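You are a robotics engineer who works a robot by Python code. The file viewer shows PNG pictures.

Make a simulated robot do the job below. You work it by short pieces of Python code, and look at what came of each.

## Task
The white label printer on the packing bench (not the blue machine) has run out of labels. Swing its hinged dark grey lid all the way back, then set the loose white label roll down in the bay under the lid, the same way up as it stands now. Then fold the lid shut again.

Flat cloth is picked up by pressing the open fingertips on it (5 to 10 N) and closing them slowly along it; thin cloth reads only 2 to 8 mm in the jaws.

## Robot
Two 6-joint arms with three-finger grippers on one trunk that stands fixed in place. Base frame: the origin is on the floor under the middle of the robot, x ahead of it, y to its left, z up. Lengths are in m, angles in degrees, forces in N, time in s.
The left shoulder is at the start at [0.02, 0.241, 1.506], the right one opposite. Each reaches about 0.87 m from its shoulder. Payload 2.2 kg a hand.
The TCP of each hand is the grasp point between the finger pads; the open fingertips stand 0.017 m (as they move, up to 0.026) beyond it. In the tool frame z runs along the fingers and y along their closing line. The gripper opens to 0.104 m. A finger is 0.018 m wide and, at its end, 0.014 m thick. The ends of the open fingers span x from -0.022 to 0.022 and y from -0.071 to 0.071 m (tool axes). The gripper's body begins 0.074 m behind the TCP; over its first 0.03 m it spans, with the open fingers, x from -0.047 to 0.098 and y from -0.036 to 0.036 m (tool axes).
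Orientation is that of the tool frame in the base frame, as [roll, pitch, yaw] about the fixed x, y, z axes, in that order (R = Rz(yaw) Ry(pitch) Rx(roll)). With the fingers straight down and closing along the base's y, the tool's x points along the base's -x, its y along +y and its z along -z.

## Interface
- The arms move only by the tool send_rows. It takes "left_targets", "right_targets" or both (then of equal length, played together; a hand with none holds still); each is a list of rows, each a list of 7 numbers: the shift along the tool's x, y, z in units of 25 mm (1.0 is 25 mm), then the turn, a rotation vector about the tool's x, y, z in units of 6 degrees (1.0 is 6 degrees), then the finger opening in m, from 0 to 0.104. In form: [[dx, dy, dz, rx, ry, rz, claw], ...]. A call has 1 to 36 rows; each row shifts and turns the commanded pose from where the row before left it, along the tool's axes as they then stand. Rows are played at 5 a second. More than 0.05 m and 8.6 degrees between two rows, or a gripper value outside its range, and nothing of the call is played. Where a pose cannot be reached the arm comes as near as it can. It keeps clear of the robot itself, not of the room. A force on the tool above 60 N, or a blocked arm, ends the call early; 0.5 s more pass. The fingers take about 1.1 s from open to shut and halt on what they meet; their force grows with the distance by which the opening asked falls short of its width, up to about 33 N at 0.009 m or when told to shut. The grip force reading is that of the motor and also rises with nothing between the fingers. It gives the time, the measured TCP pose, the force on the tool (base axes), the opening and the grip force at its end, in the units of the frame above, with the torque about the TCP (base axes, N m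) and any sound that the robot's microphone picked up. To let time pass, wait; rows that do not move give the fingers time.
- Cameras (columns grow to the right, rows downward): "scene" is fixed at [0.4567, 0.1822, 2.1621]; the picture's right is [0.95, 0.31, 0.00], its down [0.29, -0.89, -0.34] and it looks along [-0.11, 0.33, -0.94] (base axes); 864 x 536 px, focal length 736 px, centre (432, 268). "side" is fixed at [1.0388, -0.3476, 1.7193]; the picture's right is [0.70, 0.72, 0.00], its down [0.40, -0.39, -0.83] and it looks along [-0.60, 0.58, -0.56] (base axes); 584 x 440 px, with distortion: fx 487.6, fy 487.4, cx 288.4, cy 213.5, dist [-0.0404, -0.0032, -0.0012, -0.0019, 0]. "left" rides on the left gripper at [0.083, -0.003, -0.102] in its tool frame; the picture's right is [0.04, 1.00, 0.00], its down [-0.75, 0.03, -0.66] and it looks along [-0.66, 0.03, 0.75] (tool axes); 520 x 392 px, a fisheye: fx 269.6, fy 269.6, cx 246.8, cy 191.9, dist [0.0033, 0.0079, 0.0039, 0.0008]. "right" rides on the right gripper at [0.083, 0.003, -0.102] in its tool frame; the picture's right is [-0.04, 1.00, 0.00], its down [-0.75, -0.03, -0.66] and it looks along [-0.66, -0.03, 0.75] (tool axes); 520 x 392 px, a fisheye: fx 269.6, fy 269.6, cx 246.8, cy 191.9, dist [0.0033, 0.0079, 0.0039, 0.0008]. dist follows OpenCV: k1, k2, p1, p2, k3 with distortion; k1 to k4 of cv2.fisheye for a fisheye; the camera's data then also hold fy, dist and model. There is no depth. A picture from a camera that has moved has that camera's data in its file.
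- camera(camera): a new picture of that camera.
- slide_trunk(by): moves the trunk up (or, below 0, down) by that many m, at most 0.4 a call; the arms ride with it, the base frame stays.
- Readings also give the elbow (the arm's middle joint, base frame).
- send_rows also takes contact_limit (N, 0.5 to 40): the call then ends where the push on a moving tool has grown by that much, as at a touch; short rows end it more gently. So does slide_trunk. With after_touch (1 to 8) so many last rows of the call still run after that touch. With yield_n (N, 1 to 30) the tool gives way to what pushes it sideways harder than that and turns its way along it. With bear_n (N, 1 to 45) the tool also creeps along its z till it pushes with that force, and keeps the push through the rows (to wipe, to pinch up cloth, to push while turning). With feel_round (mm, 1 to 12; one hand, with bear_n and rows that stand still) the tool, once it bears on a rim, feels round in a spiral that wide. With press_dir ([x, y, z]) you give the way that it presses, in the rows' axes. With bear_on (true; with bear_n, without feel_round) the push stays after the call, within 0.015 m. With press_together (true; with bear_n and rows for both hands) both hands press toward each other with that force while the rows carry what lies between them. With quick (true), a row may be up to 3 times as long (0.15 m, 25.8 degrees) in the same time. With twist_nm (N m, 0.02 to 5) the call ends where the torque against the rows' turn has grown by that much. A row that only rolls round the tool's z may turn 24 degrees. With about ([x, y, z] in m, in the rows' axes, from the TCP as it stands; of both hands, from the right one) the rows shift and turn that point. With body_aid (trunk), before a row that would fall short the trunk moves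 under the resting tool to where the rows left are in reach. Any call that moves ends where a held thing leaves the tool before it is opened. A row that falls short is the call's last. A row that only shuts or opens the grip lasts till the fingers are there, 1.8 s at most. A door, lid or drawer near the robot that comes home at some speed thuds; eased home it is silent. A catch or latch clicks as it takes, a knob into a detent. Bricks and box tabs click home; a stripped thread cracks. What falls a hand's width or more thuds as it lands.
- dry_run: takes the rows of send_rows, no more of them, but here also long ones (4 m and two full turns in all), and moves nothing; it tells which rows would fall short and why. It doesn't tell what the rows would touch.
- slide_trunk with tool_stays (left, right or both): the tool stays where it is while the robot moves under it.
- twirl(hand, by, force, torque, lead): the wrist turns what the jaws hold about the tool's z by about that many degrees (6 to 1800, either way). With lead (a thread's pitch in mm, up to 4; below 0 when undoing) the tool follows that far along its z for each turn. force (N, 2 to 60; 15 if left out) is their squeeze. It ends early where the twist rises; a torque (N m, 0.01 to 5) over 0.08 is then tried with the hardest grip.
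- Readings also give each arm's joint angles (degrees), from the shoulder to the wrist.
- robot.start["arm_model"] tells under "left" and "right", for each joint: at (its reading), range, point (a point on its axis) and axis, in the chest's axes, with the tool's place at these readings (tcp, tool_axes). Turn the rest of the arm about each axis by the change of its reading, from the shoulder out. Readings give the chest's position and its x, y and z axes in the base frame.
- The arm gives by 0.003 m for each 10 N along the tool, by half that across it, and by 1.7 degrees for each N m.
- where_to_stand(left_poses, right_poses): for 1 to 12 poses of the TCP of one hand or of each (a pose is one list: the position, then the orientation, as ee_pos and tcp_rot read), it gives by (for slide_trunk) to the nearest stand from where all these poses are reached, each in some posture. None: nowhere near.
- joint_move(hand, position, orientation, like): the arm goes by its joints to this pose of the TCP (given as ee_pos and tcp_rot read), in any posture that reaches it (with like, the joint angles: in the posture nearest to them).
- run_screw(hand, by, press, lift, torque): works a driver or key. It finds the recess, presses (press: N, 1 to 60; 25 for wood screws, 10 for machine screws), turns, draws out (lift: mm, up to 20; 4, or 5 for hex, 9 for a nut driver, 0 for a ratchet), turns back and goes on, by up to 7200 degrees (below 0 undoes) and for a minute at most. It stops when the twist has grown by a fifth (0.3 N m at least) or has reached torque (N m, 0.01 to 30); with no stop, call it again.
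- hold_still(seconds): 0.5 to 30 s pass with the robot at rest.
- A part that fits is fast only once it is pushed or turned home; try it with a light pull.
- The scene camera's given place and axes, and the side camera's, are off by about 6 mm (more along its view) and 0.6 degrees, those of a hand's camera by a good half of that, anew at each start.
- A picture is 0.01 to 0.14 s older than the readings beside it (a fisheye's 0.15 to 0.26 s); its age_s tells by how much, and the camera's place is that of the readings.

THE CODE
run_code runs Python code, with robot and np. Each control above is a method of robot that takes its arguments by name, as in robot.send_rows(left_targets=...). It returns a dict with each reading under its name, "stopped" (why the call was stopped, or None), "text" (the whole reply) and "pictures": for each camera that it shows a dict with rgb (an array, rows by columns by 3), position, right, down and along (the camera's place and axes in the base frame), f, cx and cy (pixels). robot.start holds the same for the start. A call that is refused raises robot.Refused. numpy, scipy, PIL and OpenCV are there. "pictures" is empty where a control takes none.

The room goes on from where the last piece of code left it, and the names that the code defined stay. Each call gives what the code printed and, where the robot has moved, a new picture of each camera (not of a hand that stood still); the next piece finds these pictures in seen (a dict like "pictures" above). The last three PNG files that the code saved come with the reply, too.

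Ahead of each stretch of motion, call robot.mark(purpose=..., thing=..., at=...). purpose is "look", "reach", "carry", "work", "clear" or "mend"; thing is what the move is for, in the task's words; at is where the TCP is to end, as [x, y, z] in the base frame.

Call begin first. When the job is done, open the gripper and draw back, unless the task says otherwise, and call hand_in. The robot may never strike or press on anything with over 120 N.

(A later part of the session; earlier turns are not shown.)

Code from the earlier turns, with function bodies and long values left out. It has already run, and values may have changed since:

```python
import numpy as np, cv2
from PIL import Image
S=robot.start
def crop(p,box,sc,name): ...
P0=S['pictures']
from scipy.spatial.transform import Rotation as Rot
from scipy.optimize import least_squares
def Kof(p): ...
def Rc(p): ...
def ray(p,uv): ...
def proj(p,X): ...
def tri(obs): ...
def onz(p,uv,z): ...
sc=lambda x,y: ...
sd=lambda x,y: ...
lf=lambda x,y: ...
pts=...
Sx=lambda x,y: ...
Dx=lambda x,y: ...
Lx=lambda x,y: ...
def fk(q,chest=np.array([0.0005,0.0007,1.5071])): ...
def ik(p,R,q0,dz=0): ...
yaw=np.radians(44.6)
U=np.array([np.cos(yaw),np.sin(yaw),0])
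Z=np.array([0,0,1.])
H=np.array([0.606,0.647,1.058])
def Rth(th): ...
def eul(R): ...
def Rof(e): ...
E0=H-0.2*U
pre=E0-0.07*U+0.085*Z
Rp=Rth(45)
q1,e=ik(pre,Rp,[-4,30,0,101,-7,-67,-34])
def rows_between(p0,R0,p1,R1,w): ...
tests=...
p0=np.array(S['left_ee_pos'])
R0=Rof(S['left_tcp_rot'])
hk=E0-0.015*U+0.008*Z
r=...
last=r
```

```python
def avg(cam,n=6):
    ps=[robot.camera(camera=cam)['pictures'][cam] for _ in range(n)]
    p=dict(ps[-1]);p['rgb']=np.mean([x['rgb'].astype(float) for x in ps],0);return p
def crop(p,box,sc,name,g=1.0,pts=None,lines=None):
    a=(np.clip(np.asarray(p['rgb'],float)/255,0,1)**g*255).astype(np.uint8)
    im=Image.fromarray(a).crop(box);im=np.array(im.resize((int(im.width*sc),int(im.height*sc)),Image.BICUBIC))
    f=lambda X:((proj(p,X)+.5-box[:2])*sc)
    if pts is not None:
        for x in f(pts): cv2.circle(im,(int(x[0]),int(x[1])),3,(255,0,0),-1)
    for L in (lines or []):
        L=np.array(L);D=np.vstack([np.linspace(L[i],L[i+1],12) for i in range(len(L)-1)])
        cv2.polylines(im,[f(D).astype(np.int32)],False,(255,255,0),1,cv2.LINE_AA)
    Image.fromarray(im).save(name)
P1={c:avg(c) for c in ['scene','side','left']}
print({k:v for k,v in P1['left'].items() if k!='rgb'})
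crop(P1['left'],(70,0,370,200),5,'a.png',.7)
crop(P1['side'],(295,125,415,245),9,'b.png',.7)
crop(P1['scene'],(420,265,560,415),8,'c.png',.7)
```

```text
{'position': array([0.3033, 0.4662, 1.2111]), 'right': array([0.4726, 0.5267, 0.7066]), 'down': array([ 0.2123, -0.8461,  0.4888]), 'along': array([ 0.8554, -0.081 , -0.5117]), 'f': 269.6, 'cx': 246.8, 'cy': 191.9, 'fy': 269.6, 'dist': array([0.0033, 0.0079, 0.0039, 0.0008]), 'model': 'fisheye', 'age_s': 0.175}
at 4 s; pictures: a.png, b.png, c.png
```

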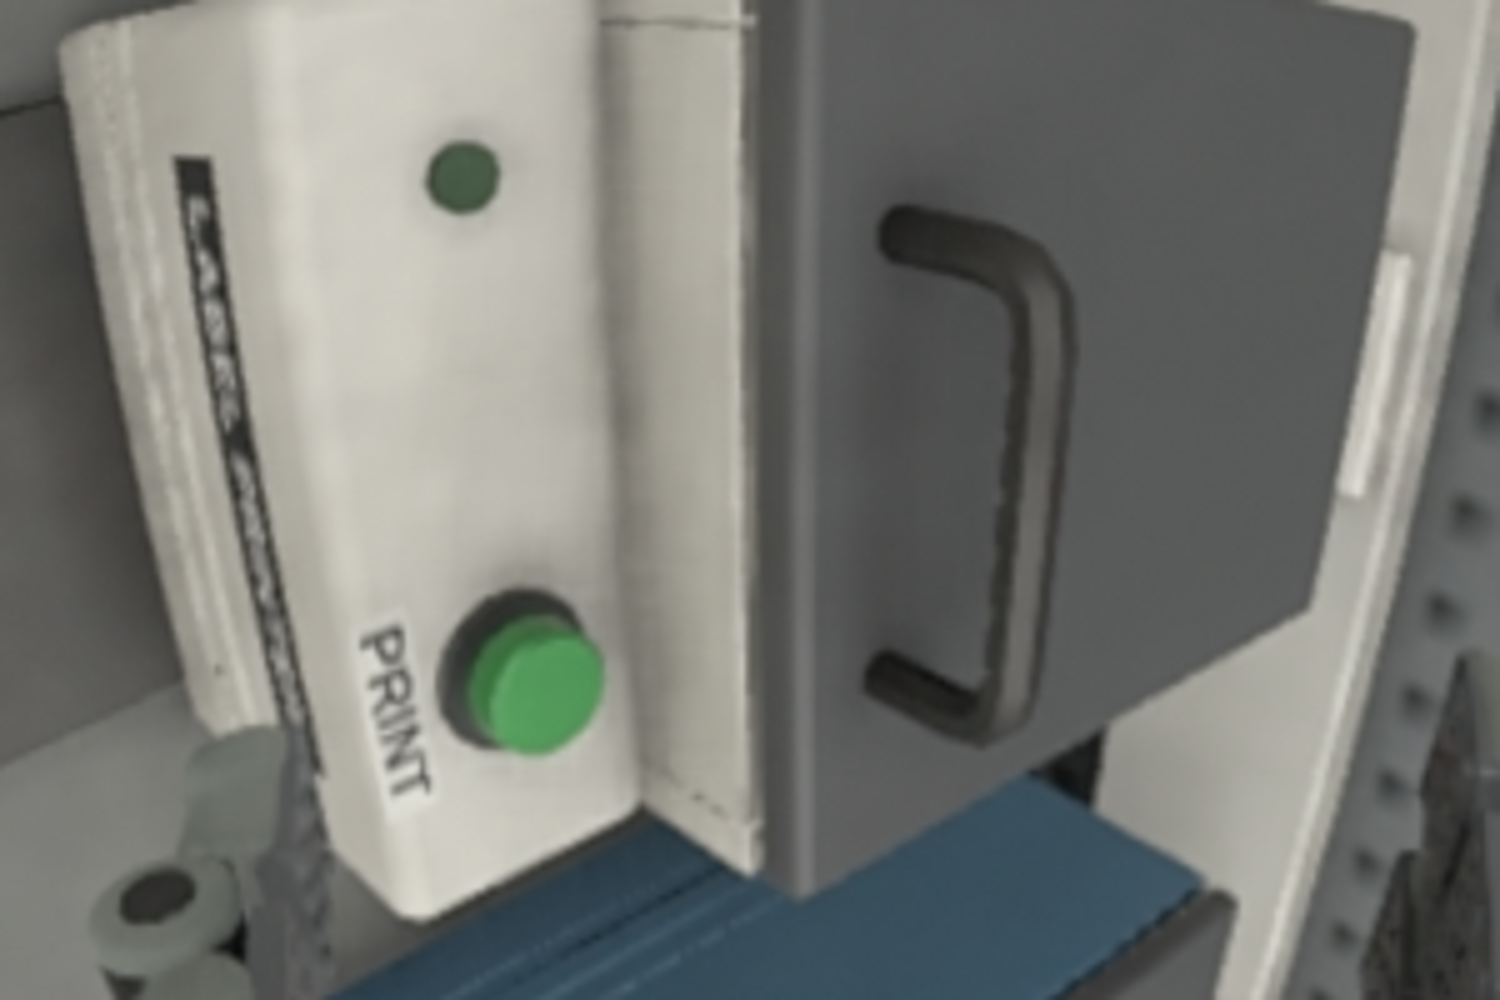

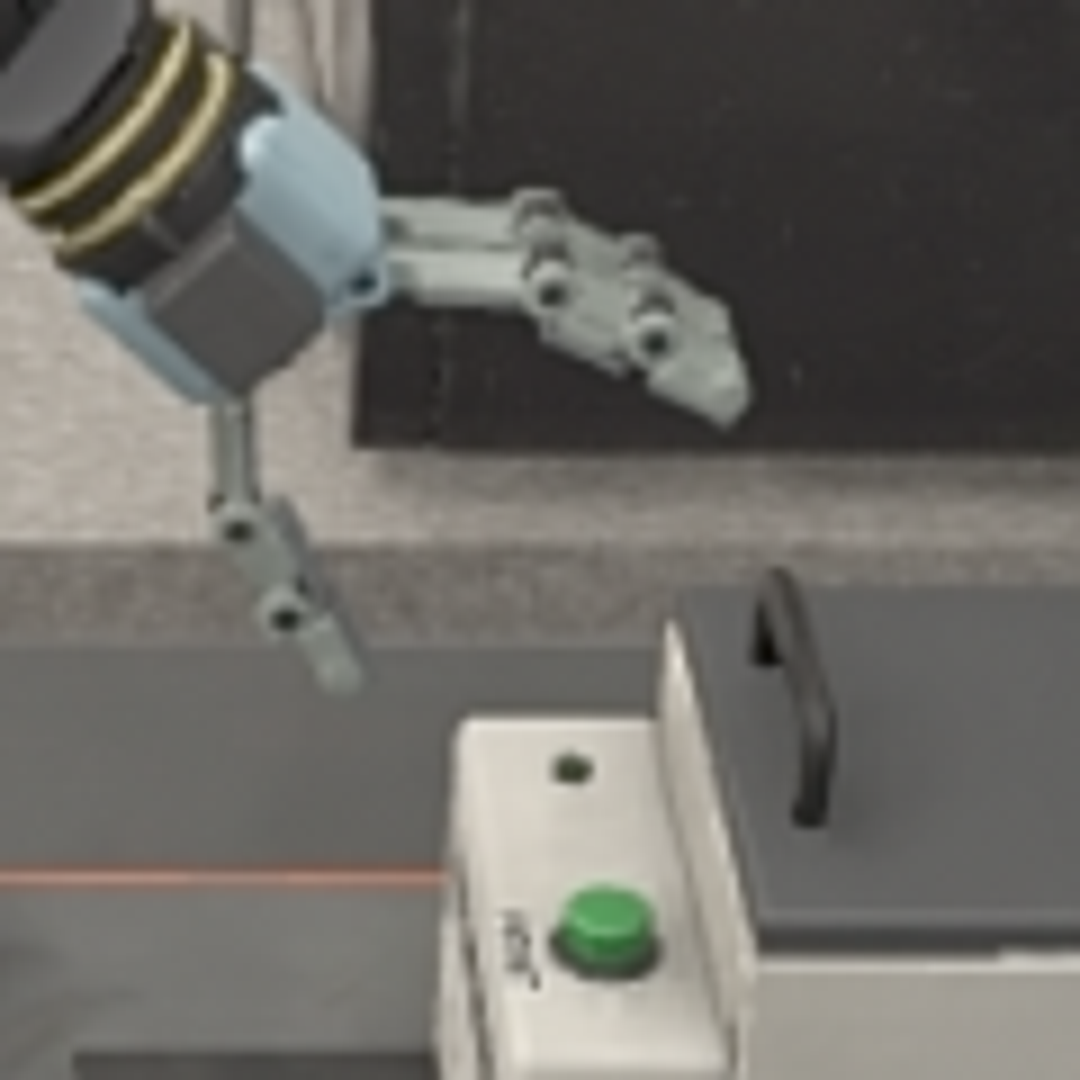

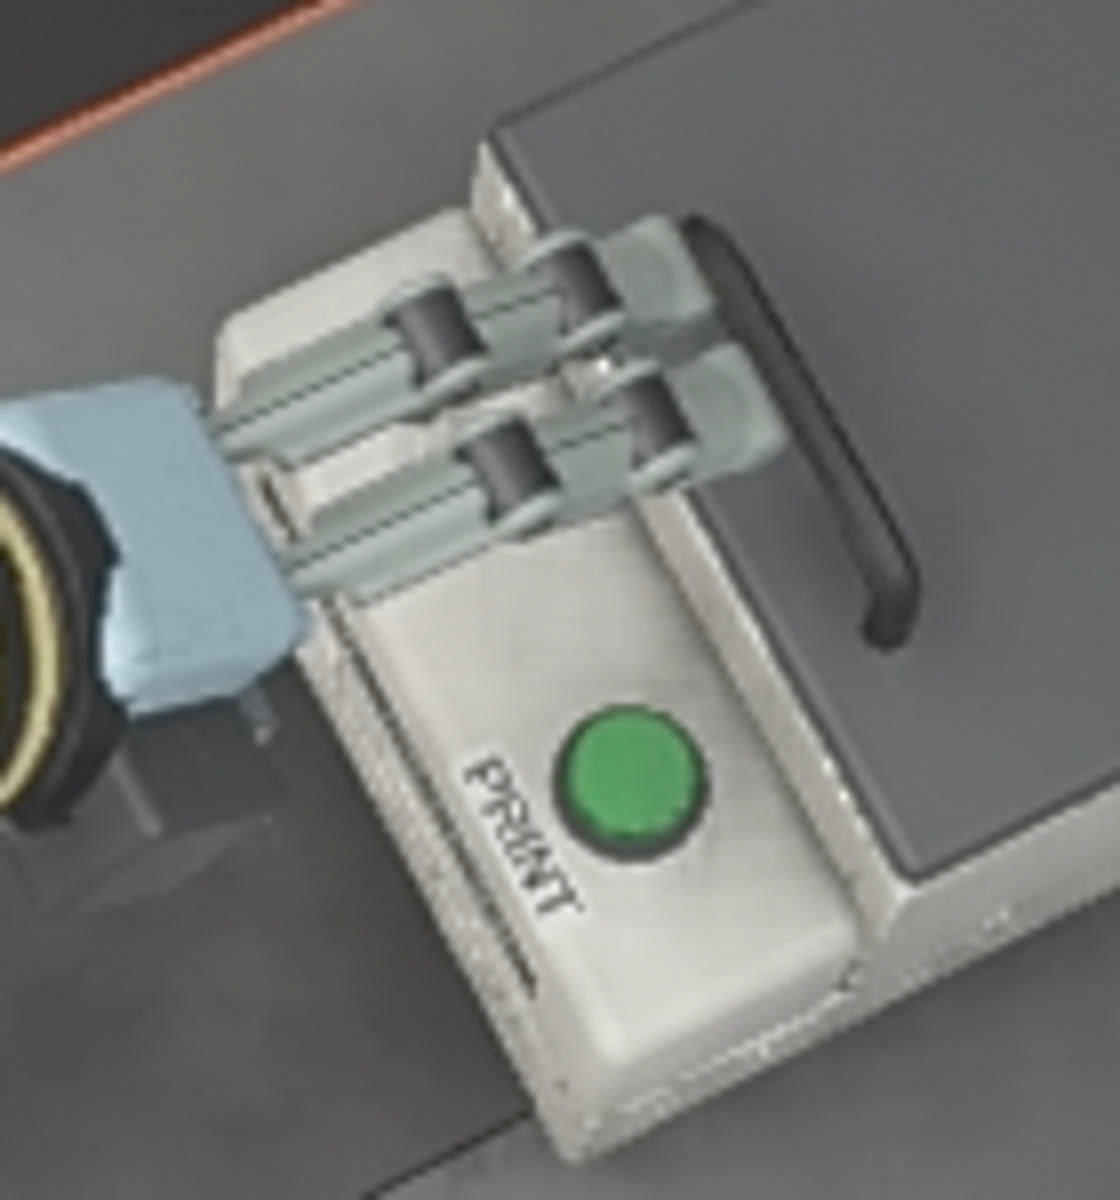

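```python
def cp(o,s): return lambda x,y:np.array([o[0]+x/s-.5,o[1]+y/s-.5])
def darkc(p,uv,r=9):
    g=np.asarray(p['rgb'],float).mean(2);x,y=int(uv[0]),int(uv[1]);w=g[y-r:y+r+1,x-r-3:x+r+4]
    from scipy import ndimage as ni
    m=w<(g[y,x]+22);l,_=ni.label(m);c=ni.center_of_mass(l==l[r,r+3]);return np.array([x-r-3+c[1],y-r+c[0]])
hk_uv={k:darkc(P1['left'],v) for k,v in {'s2':(101,179),'s1':(95,229),'d2':(394,165),'d1':(402,210)}.items()};print(hk_uv)
T0=(np.array(S['left_ee_pos']),Rof(S['left_tcp_rot']));T1=(np.array(last['left_ee_pos']),Rof(last['left_tcp_rot']));TR=(np.array(S['right_ee_pos']),Rof(S['right_tcp_rot']))
OBS=[] # (camname, pic, toolpose for hand cam, featurefn, uv)
def corr(cam,p,T,c):
    q=dict(p);d=c[cam]
    if cam=='left': dp=T[1]@d[:3];dr=T[1]@d[3:]
    else: dp=d[:3];dr=d[3:]
    M=Rot.from_rotvec(dr).as_matrix();q['position']=np.array(p['position'])+dp
    for k in ['right','down','along']: q[k]=M@np.array(p[k])
    return q
def kn(T,x,side,j): return lambda m:T[0]+T[1]@np.array([x,side*m['y%d'%j],m['z%d'%j]])
def add(cam,p,T,fn,uv,name=''): OBS.append((cam,p,T,fn,np.array(uv,float),name))
for k,(x,s,j) in {'s2':(.009,-1,2),'s1':(.009,-1,1),'d2':(.022,1,2),'d1':(.022,1,1)}.items(): add('left',P1['left'],T1,kn(T1,x,s,j),hk_uv[k],k)
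for T,c,L in [(T1,cp((295,125),9),[(238,530),(287,619),(552,291),(657,341)]),(T0,cp((265,0),8),[(247,598),(224,720),(583,515),(602,620)]),(TR,cp((20,300),7),[(220,652),(215,772),(762,386),(825,452)])]:
    for uv,(x,s,j) in zip(L,[(-.009,-1,1),(-.009,-1,2),(-.022,1,1),(-.022,1,2)]): add('side',P0['side'],None,kn(T,x,s,j),c(*uv),'k')
c=cp((420,265),8)
for uv,(x,s,j) in zip([(438,330),(507,465),(578,285),(651,420)],[(.013,1,1),(-.013,1,1),(.013,1,2),(-.013,1,2)]): add('scene',P0['scene'],None,kn(T1,x,s,j),c(*uv),'k')
c=cp((290,230),5)
for uv,(x,s,j) in zip([(510,722),(503,795)],[(0,-1,1),(0,-1,2)]): add('scene',P0['scene'],None,kn(T0,x,s,j),c(*uv),'k0')
def PF(m,u,v,z):
    cy,sy=np.cos(m['yaw']),np.sin(m['yaw']);return np.array([m['Fx']+u*cy-v*sy,m['Fy']+u*sy+v*cy,m['Fz']+z])
feat={'lidFL':lambda m:PF(m,0,m['W']/2,0),'lidFR':lambda m:PF(m,0,-m['W']/2,0),'lidBL':lambda m:PF(m,m['L'],m['W']/2,0),'lidBR':lambda m:PF(m,m['L'],-m['W']/2,0),
'footL':lambda m:PF(m,m['ah'],m['hl'],0),'footR':lambda m:PF(m,m['ah'],-m['hl'],0),'btn':lambda m:PF(m,m['bu'],m['bv'],m['bz']),'led':lambda m:PF(m,m['lu'],m['lv'],m['lz']),
'matFR':lambda m:PF(m,m['mu'],-m['mv'],m['mz']),'matFL':lambda m:PF(m,m['mu'],m['mv'],m['mz'])}
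M0=dict(y1=.064,z1=-.04,y2=.064,z2=-.01,yaw=yaw,Fx=.465,Fy=.507,Fz=1.06,W=.168,L=.2,ah=.018,hl=.04,bu=-.033,bv=-.04,bz=-.03,lu=-.033,lv=.05,lz=-.04,mu=-.17,mv=.07,mz=-.16)
for k in ['rolltop','benchcorner','trunkingtop','shelfcorner','blueled','bluelidFL','bluelidBL','counter']:
    X=tri(pts[k])[0]
    for i in range(3): M0[k+str(i)]=X[i]
    feat[k]=(lambda k:lambda m:np.array([m[k+str(i)] for i in range(3)]))(k)
for k,o in pts.items():
    for p,uv in o:
        cam=[n for n in P0 if P0[n] is p][0];add(cam,p,T0,feat[k],uv,k)
c=cp((70,0),5)
for k,uv in {'lidFR':(803,899),'lidBR':(1311,607),'lidBL':(1417,24),'footL':(905,233),'footR':(886,675),'btn':(545,690),'led':(464,178),'bluelidBL':(1238,893)}.items(): add('left',P1['left'],T1,feat[k],c(*uv),k+'_1')
add('left',P1['left'],T1,feat['blueled'],(195,263.5),'blueled_1');add('left',P1['left'],T1,feat['matFR'],(24,172.5),'matFR_1')
def solve(M0,verbose=True):
    keys=list(M0)
    def un(x): return dict(zip(keys,x[18:])),{'scene':x[:6],'side':x[6:12],'left':x[12:18]}
    sig=np.r_[[.005]*3,[.008]*3,[.005]*3,[.008]*3,[.003]*3,[.005]*3]
    def res(x):
        m,c=un(x);return np.concatenate([(proj(corr(cam,p,T,c),fn(m))[0]-uv)/.5 for cam,p,T,fn,uv,_ in OBS]+[x[:18]/sig])
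    r=least_squares(res,np.r_[np.zeros(18),list(M0.values())],loss='soft_l1',f_scale=2,x_scale=.01)
    m,c=un(r.x);sd_=np.sqrt(np.diag(np.linalg.pinv(r.jac.T@r.jac)))
    if verbose:
        print(c);print({k:(round(float(m[k]),4),round(float(s),4)) for k,s in zip(keys,sd_[18:])})
        print([(o[0],o[5],np.round(e*.5,1).tolist()) for o,e in zip(OBS,r.fun[:-18].reshape(-1,2)) if np.abs(e).max()>1.6])
    return m,c
m,CC=solve(M0);print(np.degrees(m['yaw']))
```

```text
{'s2': array([100.8661, 179.    ]), 's1': array([ 94.7348, 228.4304]), 'd2': array([392.541 , 162.6393]), 'd1': array([401.8438, 209.8705])}
{'scene': array([-0.0054,  0.0073, -0.0048, -0.011 ,  0.0022,  0.0024]), 'side': array([-0.0061,  0.0002, -0.0011, -0.0029, -0.0019, -0.0043]), 'left': array([-0.0049,  0.001 ,  0.0037, -0.0078, -0.0053,  0.0021])}
{'y1': (0.0544, 0.0002), 'z1': (-0.04, 0.0008), 'y2': (0.064, 0.0003), 'z2': (-0.0111, 0.0008), 'yaw': (0.7845, 0.0021), 'Fx': (0.4632, 0.0007), 'Fy': (0.5043, 0.0005), 'Fz': (1.0614, 0.0006), 'W': (0.1654, 0.0007), 'L': (0.1964, 0.0007), 'ah': (0.0188, 0.0005), 'hl': (0.0402, 0.0003), 'bu': (-0.0324, 0.0006), 'bv': (-0.0371, 0.0005), 'bz': (-0.0328, 0.0009), 'lu': (-0.0321, 0.0007), 'lv': (0.0513, 0.0004), 'lz': (-0.0434, 0.0012), 'mu': (-0.1728, 0.0007), 'mv': (0.0711, 0.0006), 'mz': (-0.1644, 0.0012), 'rolltop0': (0.2067, 0.0014), 'rolltop1': (0.3991, 0.0013), 'rolltop2': (0.949, 0.0026), 'benchcorner0': (0.0611, 0.0018), 'benchcorner1': (0.3403, 0.0015), 'benchcorner2': (0.8923, 0.0031), 'trunkingtop0': (0.5419, 0.0012), 'trunkingtop1': (0.822, 0.0017), 'trunkingtop2': (1.0442, 0.0018), 'shelfcorner0': (0.5107, 0.0009), 'shelfcorner1': (0.7199, 0.0016), 'shelfcorner2': (1.5003, 0.0013), 'blueled0': (0.6118, 0.0009), 'blueled1': (0.3102, 0.0006), 'blueled2':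 (1.0205, 0.0009), 'bluelidFL0': (0.5991, 0.001), 'bluelidFL1': (0.3689, 0.0007), 'bluelidFL2': (1.0577, 0.0017), 'bluelidBL0': (0.7358, 0.001), 'bluelidBL1': (0.5082, 0.0008), 'bluelidBL2': (1.0593, 0.0009), 'counter0': (-0.011, 0.0022), 'counter1': (0.5496, 0.002), 'counter2': (0.9051, 0.0035)}
[('side', 'k', [0.9, -0.0]), ('side', 'k', [0.8, -0.1]), ('scene', 'k', [0.1, 0.9]), ('scene', 'k', [-0.2, 0.9]), ('scene', 'k0', [-0.1, -0.9]), ('side', 'lidFL', [0.2, -1.3]), ('side', 'lidFR', [0.2, -0.9]), ('left', 'lidFR', [-0.4, -1.0]), ('scene', 'lidBR', [0.8, -0.5]), ('side', 'footR', [0.1, 1.1]), ('left', 'bluelidFL', [0.2, 1.3]), ('side', 'counter', [-0.9, 0.0]), ('left', 'lidBL_1', [0.2, 1.5]), ('left', 'matFR_1', [2.3, 0.0])]
44.94868842364157
at 4 s; pictures: none, as the robot has not moved
```

```python
yaw=m['yaw'];U=np.array([np.cos(yaw),np.sin(yaw),0]);V=np.array([-np.sin(yaw),np.cos(yaw),0]);F=PF(m,0,0,0)
B=np.array([U,V,Z]).T
W_=lambda u,v,z:F+B@np.array([u,v,z]); Pf=lambda X:B.T@(np.array(X)-F)
def onpl(p,uv,n,X0):
    o,d=ray(p,uv);return o+d*((X0-o)@n)/(d@n)
L1=corr('left',P1['left'],T1,CC);D1=corr('side',P1['side'],None,CC);S1=corr('scene',P1['scene'],None,CC);L0=corr('left',P0['left'],T0,CC)
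c=cp((70,0),5)
for nm,uv,u in [('bar lo',(1008,380),m['ah']),('bar hi',(1077,380),m['ah']),('bar lo',(992,600),m['ah']),('bar hi',(1052,600),m['ah']),('lid bottom',(752,450),0),('lid top',(806,450),0),('step',(618,450),0),('postL a',(940,210),m['ah']),('postL b',(935,270),m['ah']),('postR a',(925,668),m['ah']),('postR b',(905,717),m['ah'])]:
    print(nm,Pf(onpl(L1,c(*uv),U,W_(u,0,0))))
print('cam',Pf(L1['position']),'tcp',Pf(T1[0]))
hb=.029
def lines_closed():
    w=m['W']/2;L=m['L']
    return [[W_(0,w,0),W_(L,w,0),W_(L,-w,0),W_(0,-w,0),W_(0,w,0)],[W_(0,w,-.01),W_(0,-w,-.01),W_(L,-w,-.01)],[W_(0,w,-.045),W_(0,-w,-.045)],
      [W_(m['ah'],m['hl'],0),W_(m['ah'],m['hl'],hb),W_(m['ah'],-m['hl'],hb),W_(m['ah'],-m['hl'],0)]]
def fing(T,w,tip):
    out=[]
    for s,xs in [(-1,[.009,-.009]),(1,[.022,-.022])]:
        for x in xs: out.append([T[0]+T[1]@np.array([x,s*y,z]) for y,z in [(w/2,tip-.028),(w/2,tip),(w/2+.014,tip),(w/2+.014,tip-.028)]])
    return out
crop(L1,(70,0,430,260),4,'a.png',.7,lines=lines_closed()+fing(T1,.104,.017))
crop(D1,(295,125,475,265),7,'b.png',.7,lines=lines_closed()+fing(T1,.104,.017))
crop(L0,(260,60,400,180),8,'c.png',.7,lines=lines_closed())
```

```text
bar lo [0.0188 0.0212 0.0232]
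bar hi [0.0188 0.0245 0.0358]
bar lo [ 0.0188 -0.0163  0.0237]
bar hi [ 0.0188 -0.0117  0.0356]
lid bottom [ 0.      0.0038 -0.0136]
lid top [ 0.      0.0073 -0.0006]
step [-0.     -0.0061 -0.0521]
postL a [0.0188 0.045  0.0077]
postL b [0.0188 0.0353 0.0073]
postR a [ 0.0188 -0.0349  0.0101]
postR b [ 0.0188 -0.047   0.0059]
cam [-0.1368  0.081   0.1478] tcp [-0.0671  0.0012  0.0805]
at 4 s; pictures: a.png, b.png, c.png
```

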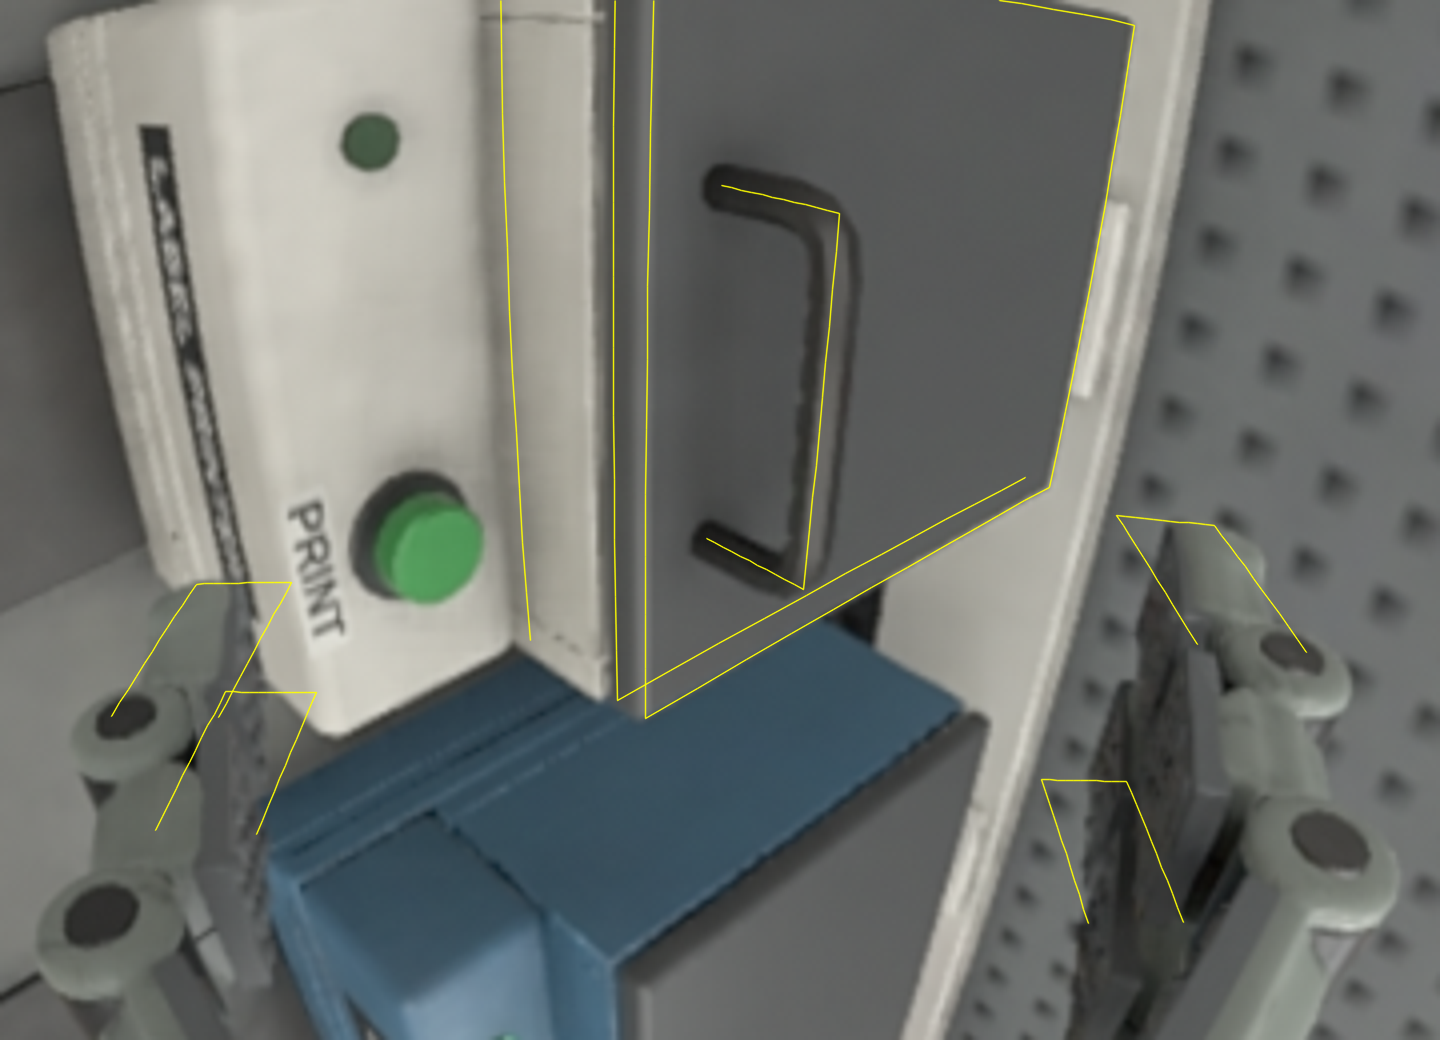

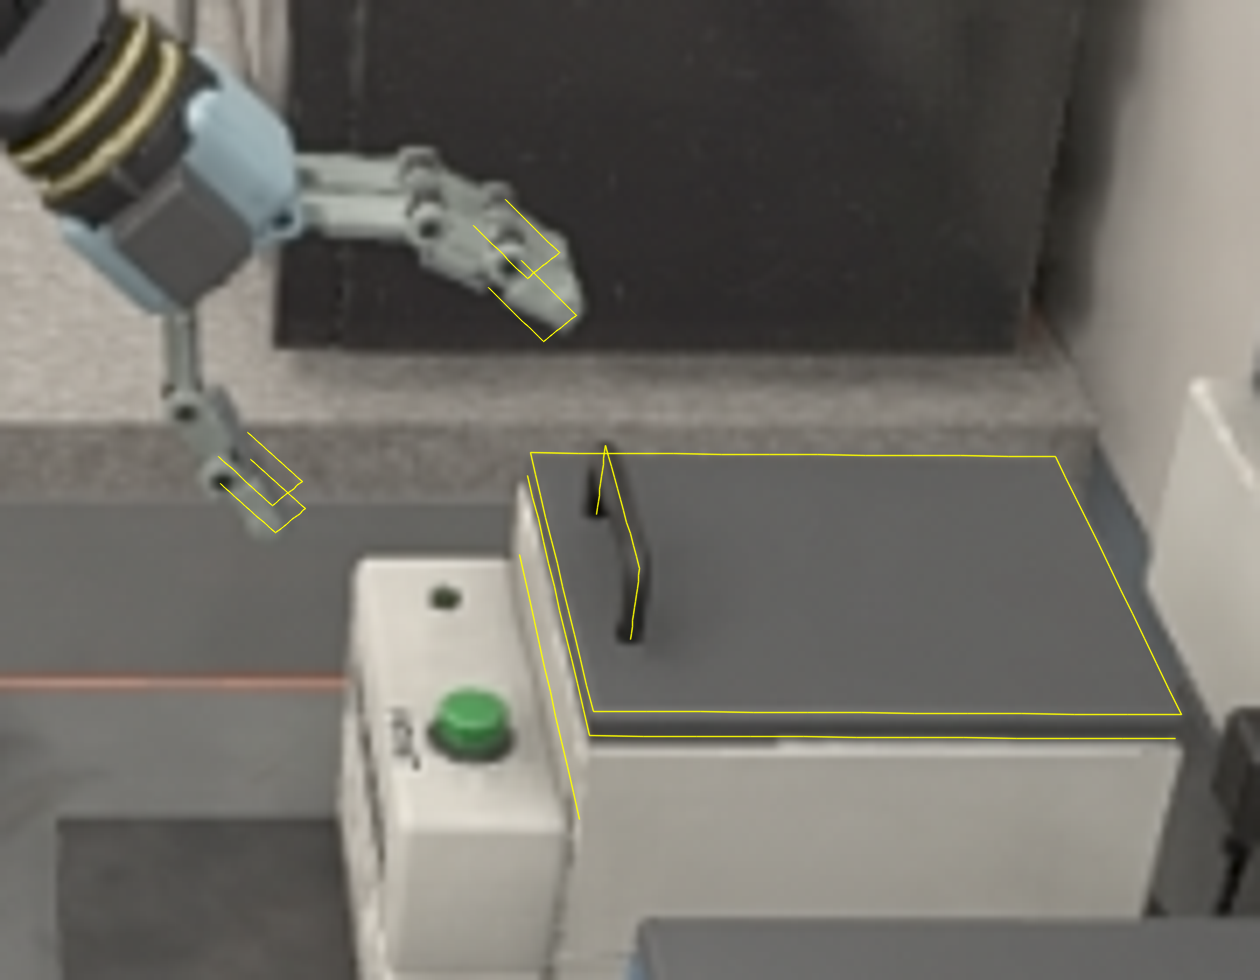

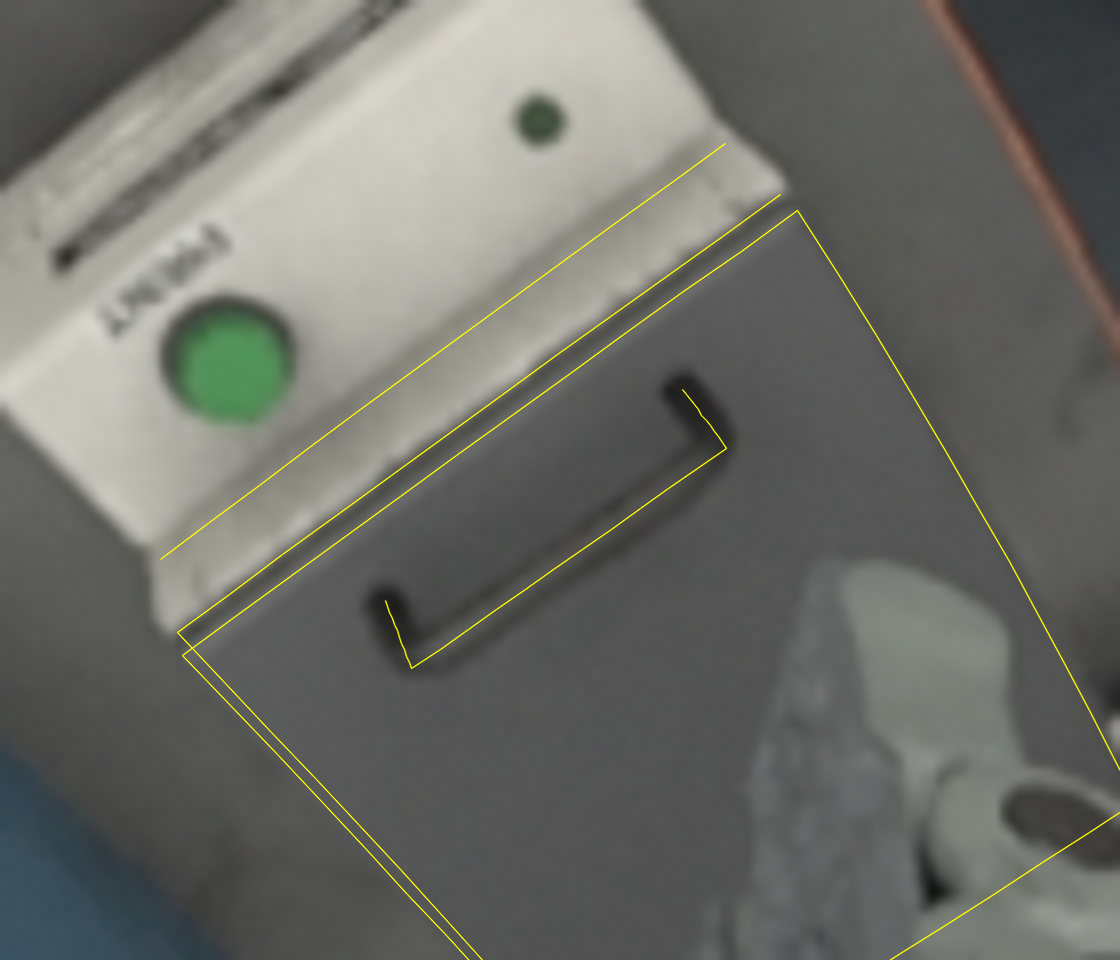

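```python
def pose(r=None):
    r=r or last;return np.array(r['left_ee_pos']),Rof(r['left_tcp_rot'])
def mkrows(path):
    p,R=pose();rows=[]
    for p1,R1,w in path: rows.append(rows_between(p,R,p1,R1,w));p,R=p1,R1
    return rows
def seg(p0,R0,w0,p1,R1,w1,n,ease=True):
    rv=Rot.from_matrix(R0.T@R1).as_rotvec();out=[]
    for i in range(1,n+1):
        s=i/n
        if ease: s=s*s*(3-2*s)
        out.append((p0+(p1-p0)*s,R0@Rot.from_rotvec(rv*s).as_matrix(),w0+(w1-w0)*s))
    return out
def go(path,**kw):
    global last
    last=robot.send_rows(left_targets=mkrows(path),**kw)
    print('\n'.join(l for l in last['text'].split('\n') if not l.startswith(('right','chest axes'))));print('stopped',last['stopped'],'tcp in printer frame',Pf(last['left_ee_pos']))
p,R=pose()
go(seg(p,R,.104,W_(-0.038,0.002,0.030),Rth(45),.038,7))
```

```text
t: 5.5
left_ee_pos: [0.4326, 0.4804, 1.0927]
left_tcp_rot: [135.0, -0.4, 134.7]
left_force: [-0.2, 0.1, 0.2]
left_ft_torque: [-0.01, 0.01, -0.02]
left_opening: 0.038
left_finger_force: 0.2
left_joint angles: [-7.0, 30.4, 0.0, 110.8, -6.4, -75.0, -33.4]
left_elbow: [0.0149, 0.4152, 1.2098]
left joints allow a turn about the tool's z of: [130.0, -200.0]
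trunk travel left (down, up): [-0.698, 0.044]
chest position: [0.0004, 0.0007, 1.5066]
stopped None tcp in printer frame [-0.0385  0.0047  0.0313]
at 5 s; pictures: scene, left, side
```

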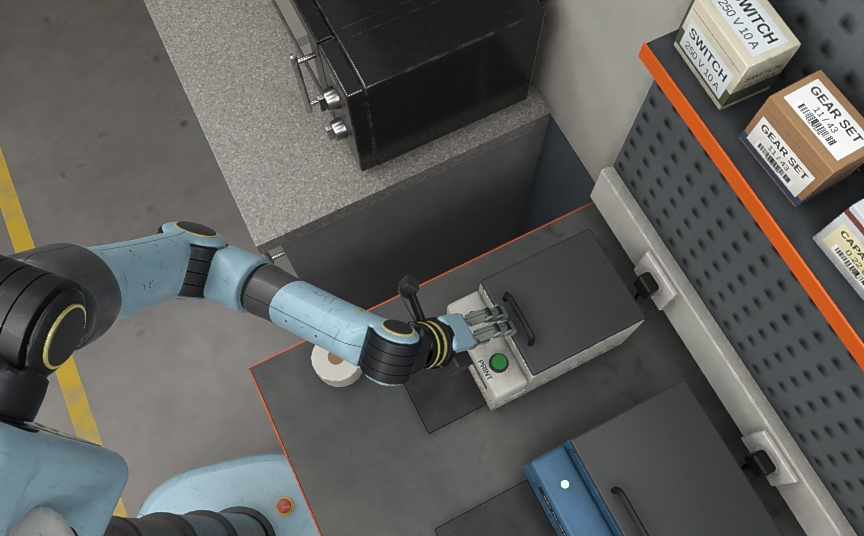

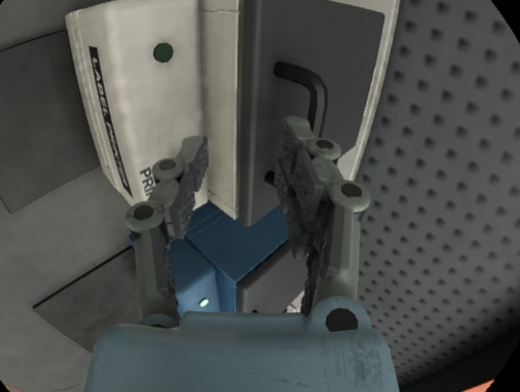

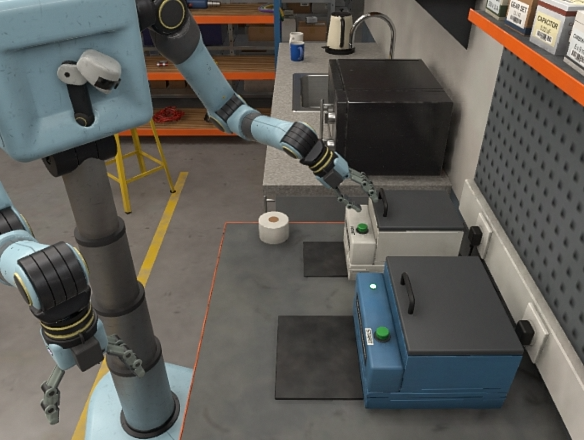

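```python
def snap():
    P={c:avg(c,5) for c in ['scene','side','left']};T=pose()
    return P,T,corr('left',P['left'],T,CC),corr('side',P['side'],None,CC),corr('scene',P['scene'],None,CC)
P2,T2,L2,D2,S2=snap()
ln=lines_closed()+fing(T2,last['left_opening'],.026)
crop(L2,(110,0,430,300),4,'a.png',.7,lines=ln)
crop(D2,(320,150,410,240),12,'b.png',.7)
crop(L2,(110,0,430,300),4,'c.png',.7)
```

```text
at 5 s; pictures: a.png, b.png, c.png
```

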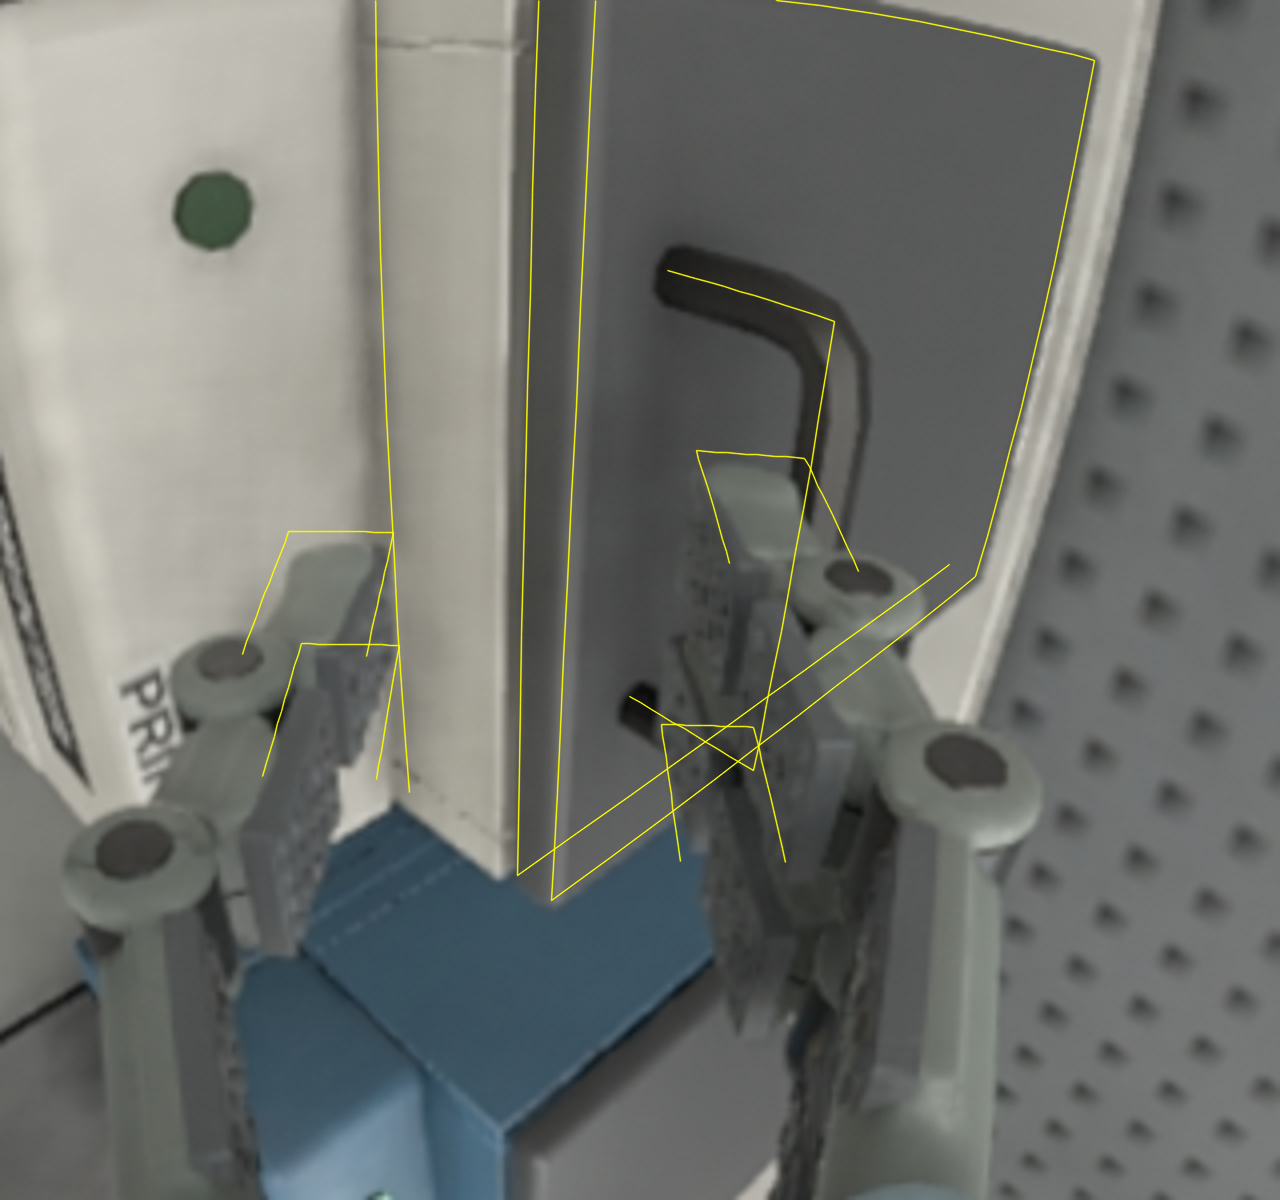

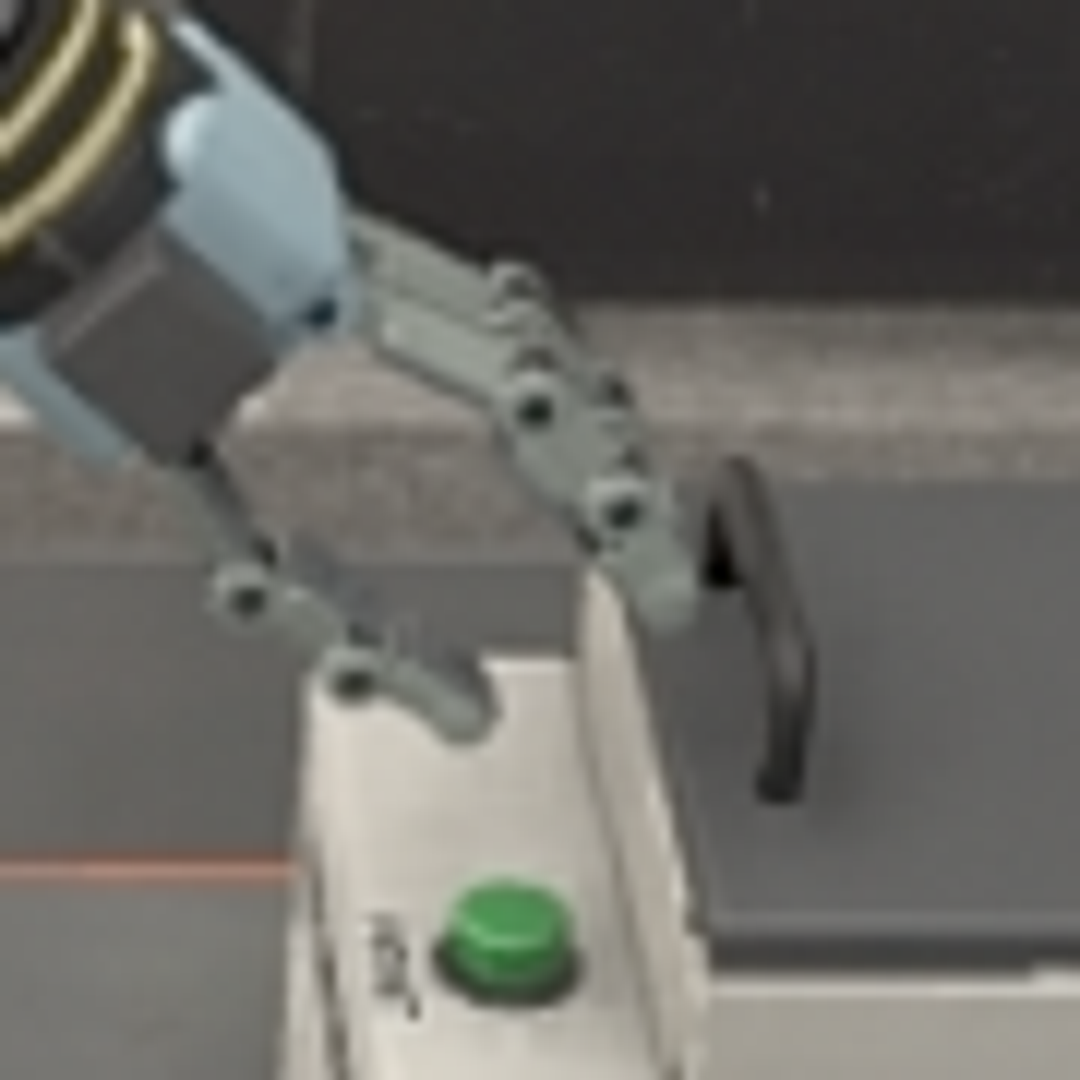

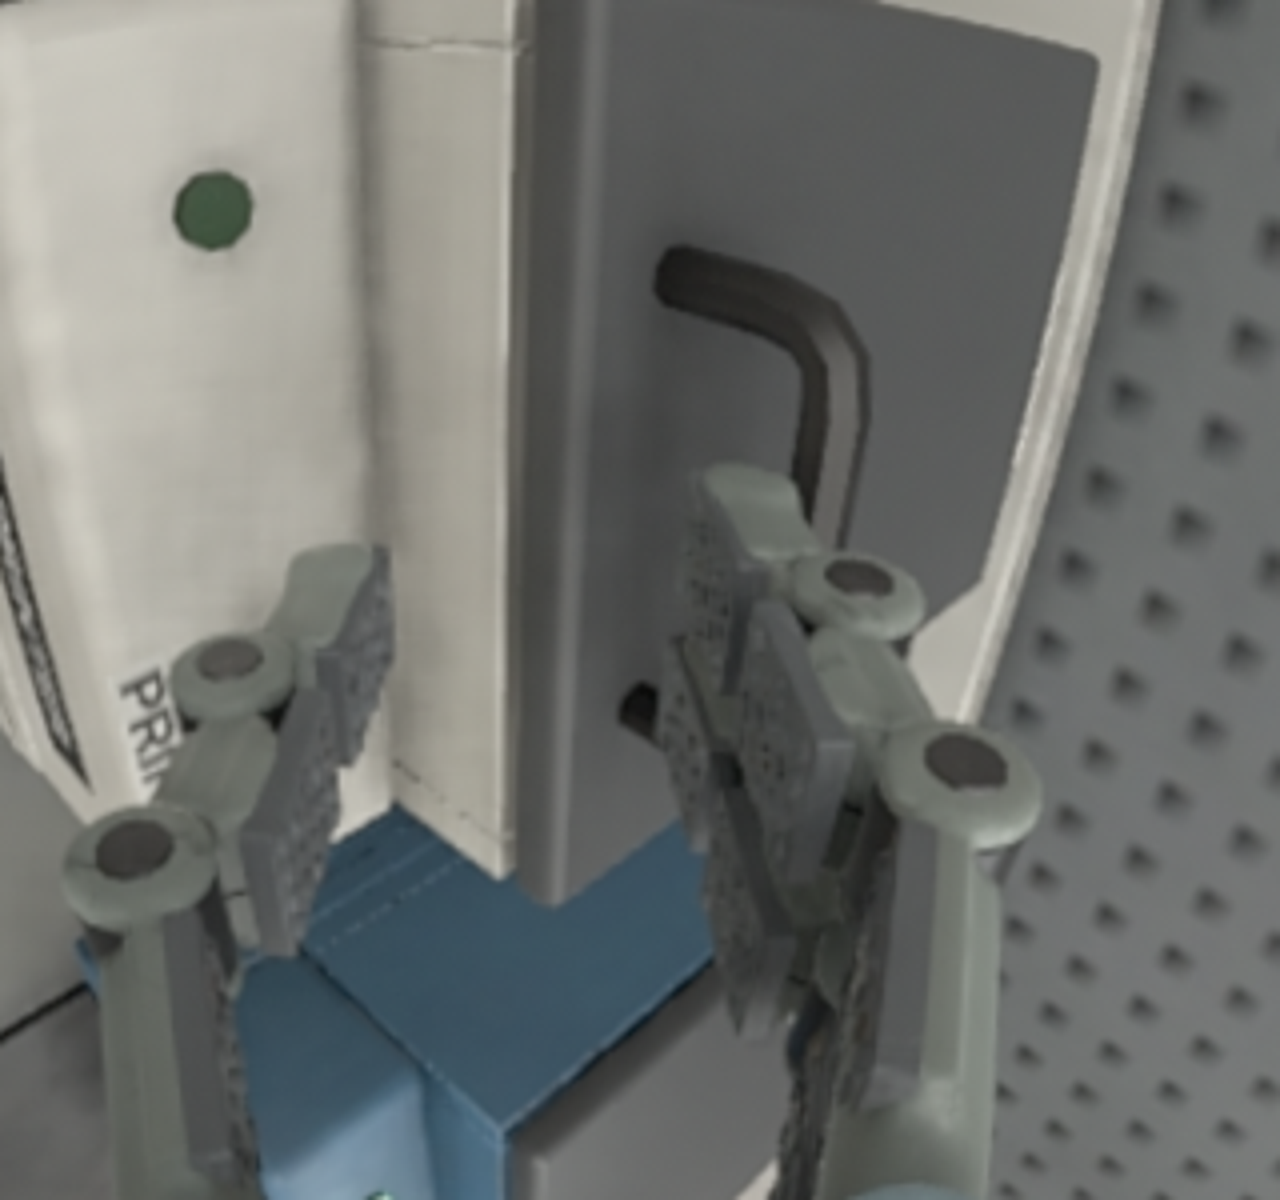

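```python
c=cp((110,0),4)
for k,uv in {'lidFR':(553,908),'lidBR':(982,581),'lidBL':(1101,56),'footL':(682,275),'led':(213,210)}.items(): add('left',P2['left'],T2,feat[k],c(*uv),k+'_2')
add('left',P2['left'],T2,feat['blueled'],(204,302),'blueled_2')
m,CC=solve(m)
yaw=m['yaw'];U=np.array([np.cos(yaw),np.sin(yaw),0]);V=np.array([-np.sin(yaw),np.cos(yaw),0]);F=PF(m,0,0,0);B=np.array([U,V,Z]).T
L2=corr('left',P2['left'],T2,CC);L1=corr('left',P1['left'],T1,CC)
def tl(Lc,T,uv,x): return (T[1].T@(onpl(Lc,uv,T[1][:,0],T[0]+T[1][:,0]*x)-T[0]))[1:]*1000
for nm,uv,x in [('sK1',(134,850),.009),('sK2',(230,658),.009),('s tip pad',(386,547),.009),('s tip mid',(345,545),.009),('s tip back',(298,556),.009),('s back',(280,600),.009),('s pad base',(338,652),.009),('sK2 back',(170,680),.007),('s midpad top',(312,690),.009),('s midpad bot',(275,838),.009),
  ('dK0',(926,1276),.022),('dK1',(965,762),.022),('dK2',(858,577),.022),('d tip pad',(697,472),.022),('d tip mid',(740,464),.022),('d tip back',(792,482),.022),('d back',(815,540),.022),('d pad base',(738,566),.022),('d midpad bot',(815,742),.022)]:
    print(nm,np.round(tl(L2,T2,c(*uv),x),1))
print('K0',tl(L2,T2,(341.5,319),.024))
for nm,uv,u in [('bar lo',(800,430),m['ah']),('bar hi',(868,430),m['ah']),('lid bottom',(517,450),0),('lid top',(578,450),0),('step',(365,450),0)]:
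    print(nm,Pf(onpl(L2,c(*uv),U,W_(u,0,0))))
print(Pf(L2['position']),Pf(L1['position']),Pf(T2[0]))
c1=cp((70,0),5)
for nm,uv,u in [('bar lo',(1008,380),m['ah']),('bar hi',(1077,380),m['ah']),('lid bottom',(752,450),0),('lid top',(806,450),0),('step',(618,450),0)]:
    print(nm,Pf(onpl(L1,c1(*uv),U,W_(u,0,0))))
```

```text
{'scene': array([-0.0059,  0.0071, -0.0056, -0.0105,  0.0015,  0.0022]), 'side': array([-0.007 , -0.0009, -0.0026, -0.0012, -0.0022, -0.0051]), 'left': array([-0.0051,  0.0008,  0.0048, -0.0088, -0.007 ,  0.0015])}
{'y1': (0.0542, 0.0002), 'z1': (-0.0393, 0.0008), 'y2': (0.0638, 0.0003), 'z2': (-0.0105, 0.0008), 'yaw': (0.7845, 0.002), 'Fx': (0.4632, 0.0007), 'Fy': (0.5041, 0.0004), 'Fz': (1.0622, 0.0006), 'W': (0.1657, 0.0006), 'L': (0.1964, 0.0007), 'ah': (0.019, 0.0004), 'hl': (0.04, 0.0002), 'bu': (-0.0319, 0.0006), 'bv': (-0.037, 0.0005), 'bz': (-0.0335, 0.0009), 'lu': (-0.0316, 0.0007), 'lv': (0.051, 0.0004), 'lz': (-0.0434, 0.0011), 'mu': (-0.172, 0.0007), 'mv': (0.071, 0.0006), 'mz': (-0.165, 0.0012), 'rolltop0': (0.2072, 0.0013), 'rolltop1': (0.3994, 0.0013), 'rolltop2': (0.9491, 0.0026), 'benchcorner0': (0.0618, 0.0018), 'benchcorner1': (0.3407, 0.0015), 'benchcorner2': (0.8924, 0.0031), 'trunkingtop0': (0.5422, 0.0012), 'trunkingtop1': (0.8219, 0.0017), 'trunkingtop2': (1.0447, 0.0018), 'shelfcorner0': (0.5107, 0.0009), 'shelfcorner1': (0.7195, 0.0016), 'shelfcorner2': (1.5005, 0.0013), 'blueled0': (0.6119, 0.0008), 'blueled1': (0.3104, 0.0006), 'blueled2': (1.0212, 0.0008), 'bluelidFL0': (0.5992, 0.0009), 'bluelidFL1': (0.3691, 0.0007), 'bluelidFL2': (1.0576, 0.0016), 'bluelidBL0': (0.7359, 0.001), 'bluelidBL1': (0.5081, 0.0007), 'bluelidBL2': (1.0595, 0.0009), 'counter0': (-0.0101, 0.0021), 'counter1': (0.5497, 0.002), 'counter2': (0.9056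, 0.0035)}
[('side', 'k', [1.1, 0.2]), ('side', 'k', [0.8, 0.1]), ('scene', 'k', [0.2, 1.0]), ('scene', 'k', [0.7, 0.8]), ('scene', 'k', [-0.2, 0.9]), ('scene', 'k0', [-0.1, -1.0]), ('side', 'lidFL', [0.1, -1.5]), ('left', 'lidFL', [0.4, -0.8]), ('side', 'lidFR', [0.1, -1.1]), ('left', 'lidFR', [-0.7, -1.0]), ('scene', 'lidBR', [0.9, -0.4]), ('side', 'lidBL', [-0.8, -0.5]), ('side', 'footR', [0.0, 0.8]), ('left', 'bluelidFL', [0.1, 1.1]), ('side', 'counter', [-1.0, -0.0]), ('left', 'lidFR_1', [1.0, 0.7]), ('left', 'lidBL_1', [1.0, 1.1]), ('left', 'matFR_1', [2.1, 0.0]), ('left', 'lidBR_2', [-0.9, -0.6]), ('left', 'lidBL_2', [-0.6, 0.8]), ('left', 'footL_2', [-2.2, -0.4])]
sK1 [-36.8 -31.6]
sK2 [-34.1  -2.1]
s tip pad [-19.5  22.4]
s tip mid [-24.8  22.8]
s tip back [-30.4  20. ]
s back [-30.7   9.7]
s pad base [-22.1  -0.8]
sK2 back [-41.1  -3.6]
s midpad top [-23.9  -7.7]
s midpad bot [-23.9 -29.4]
dK0 [ 20.4 -75.4]
dK1 [ 34.9 -31.8]
dK2 [32.4 -2.8]
d tip pad [18.2 19.9]
d tip mid [23.9 23. ]
d tip back [29.6 18.9]
d back [29.3  4.6]
d pad base [19.7 -2. ]
d midpad bot [ 22.  -29.8]
K0 [ 19.6719 -76.3187]
bar lo [0.019  0.0229 0.0251]
bar hi [0.019  0.0268 0.0357]
lid bottom [-0.      0.0117 -0.0126]
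lid top [0.    0.016 0.   ]
step [ 0.     -0.0013 -0.0525]
[-0.108   0.0816  0.097 ] [-0.136   0.081   0.1461] [-0.0384  0.0049  0.0305]
bar lo [0.019  0.0211 0.0223]
bar hi [0.019  0.0245 0.0348]
lid bottom [ 0.      0.0039 -0.014 ]
lid top [ 0.      0.0074 -0.0011]
step [-0.     -0.0059 -0.0522]
at 5 s; pictures: none, as the robot has not moved
```

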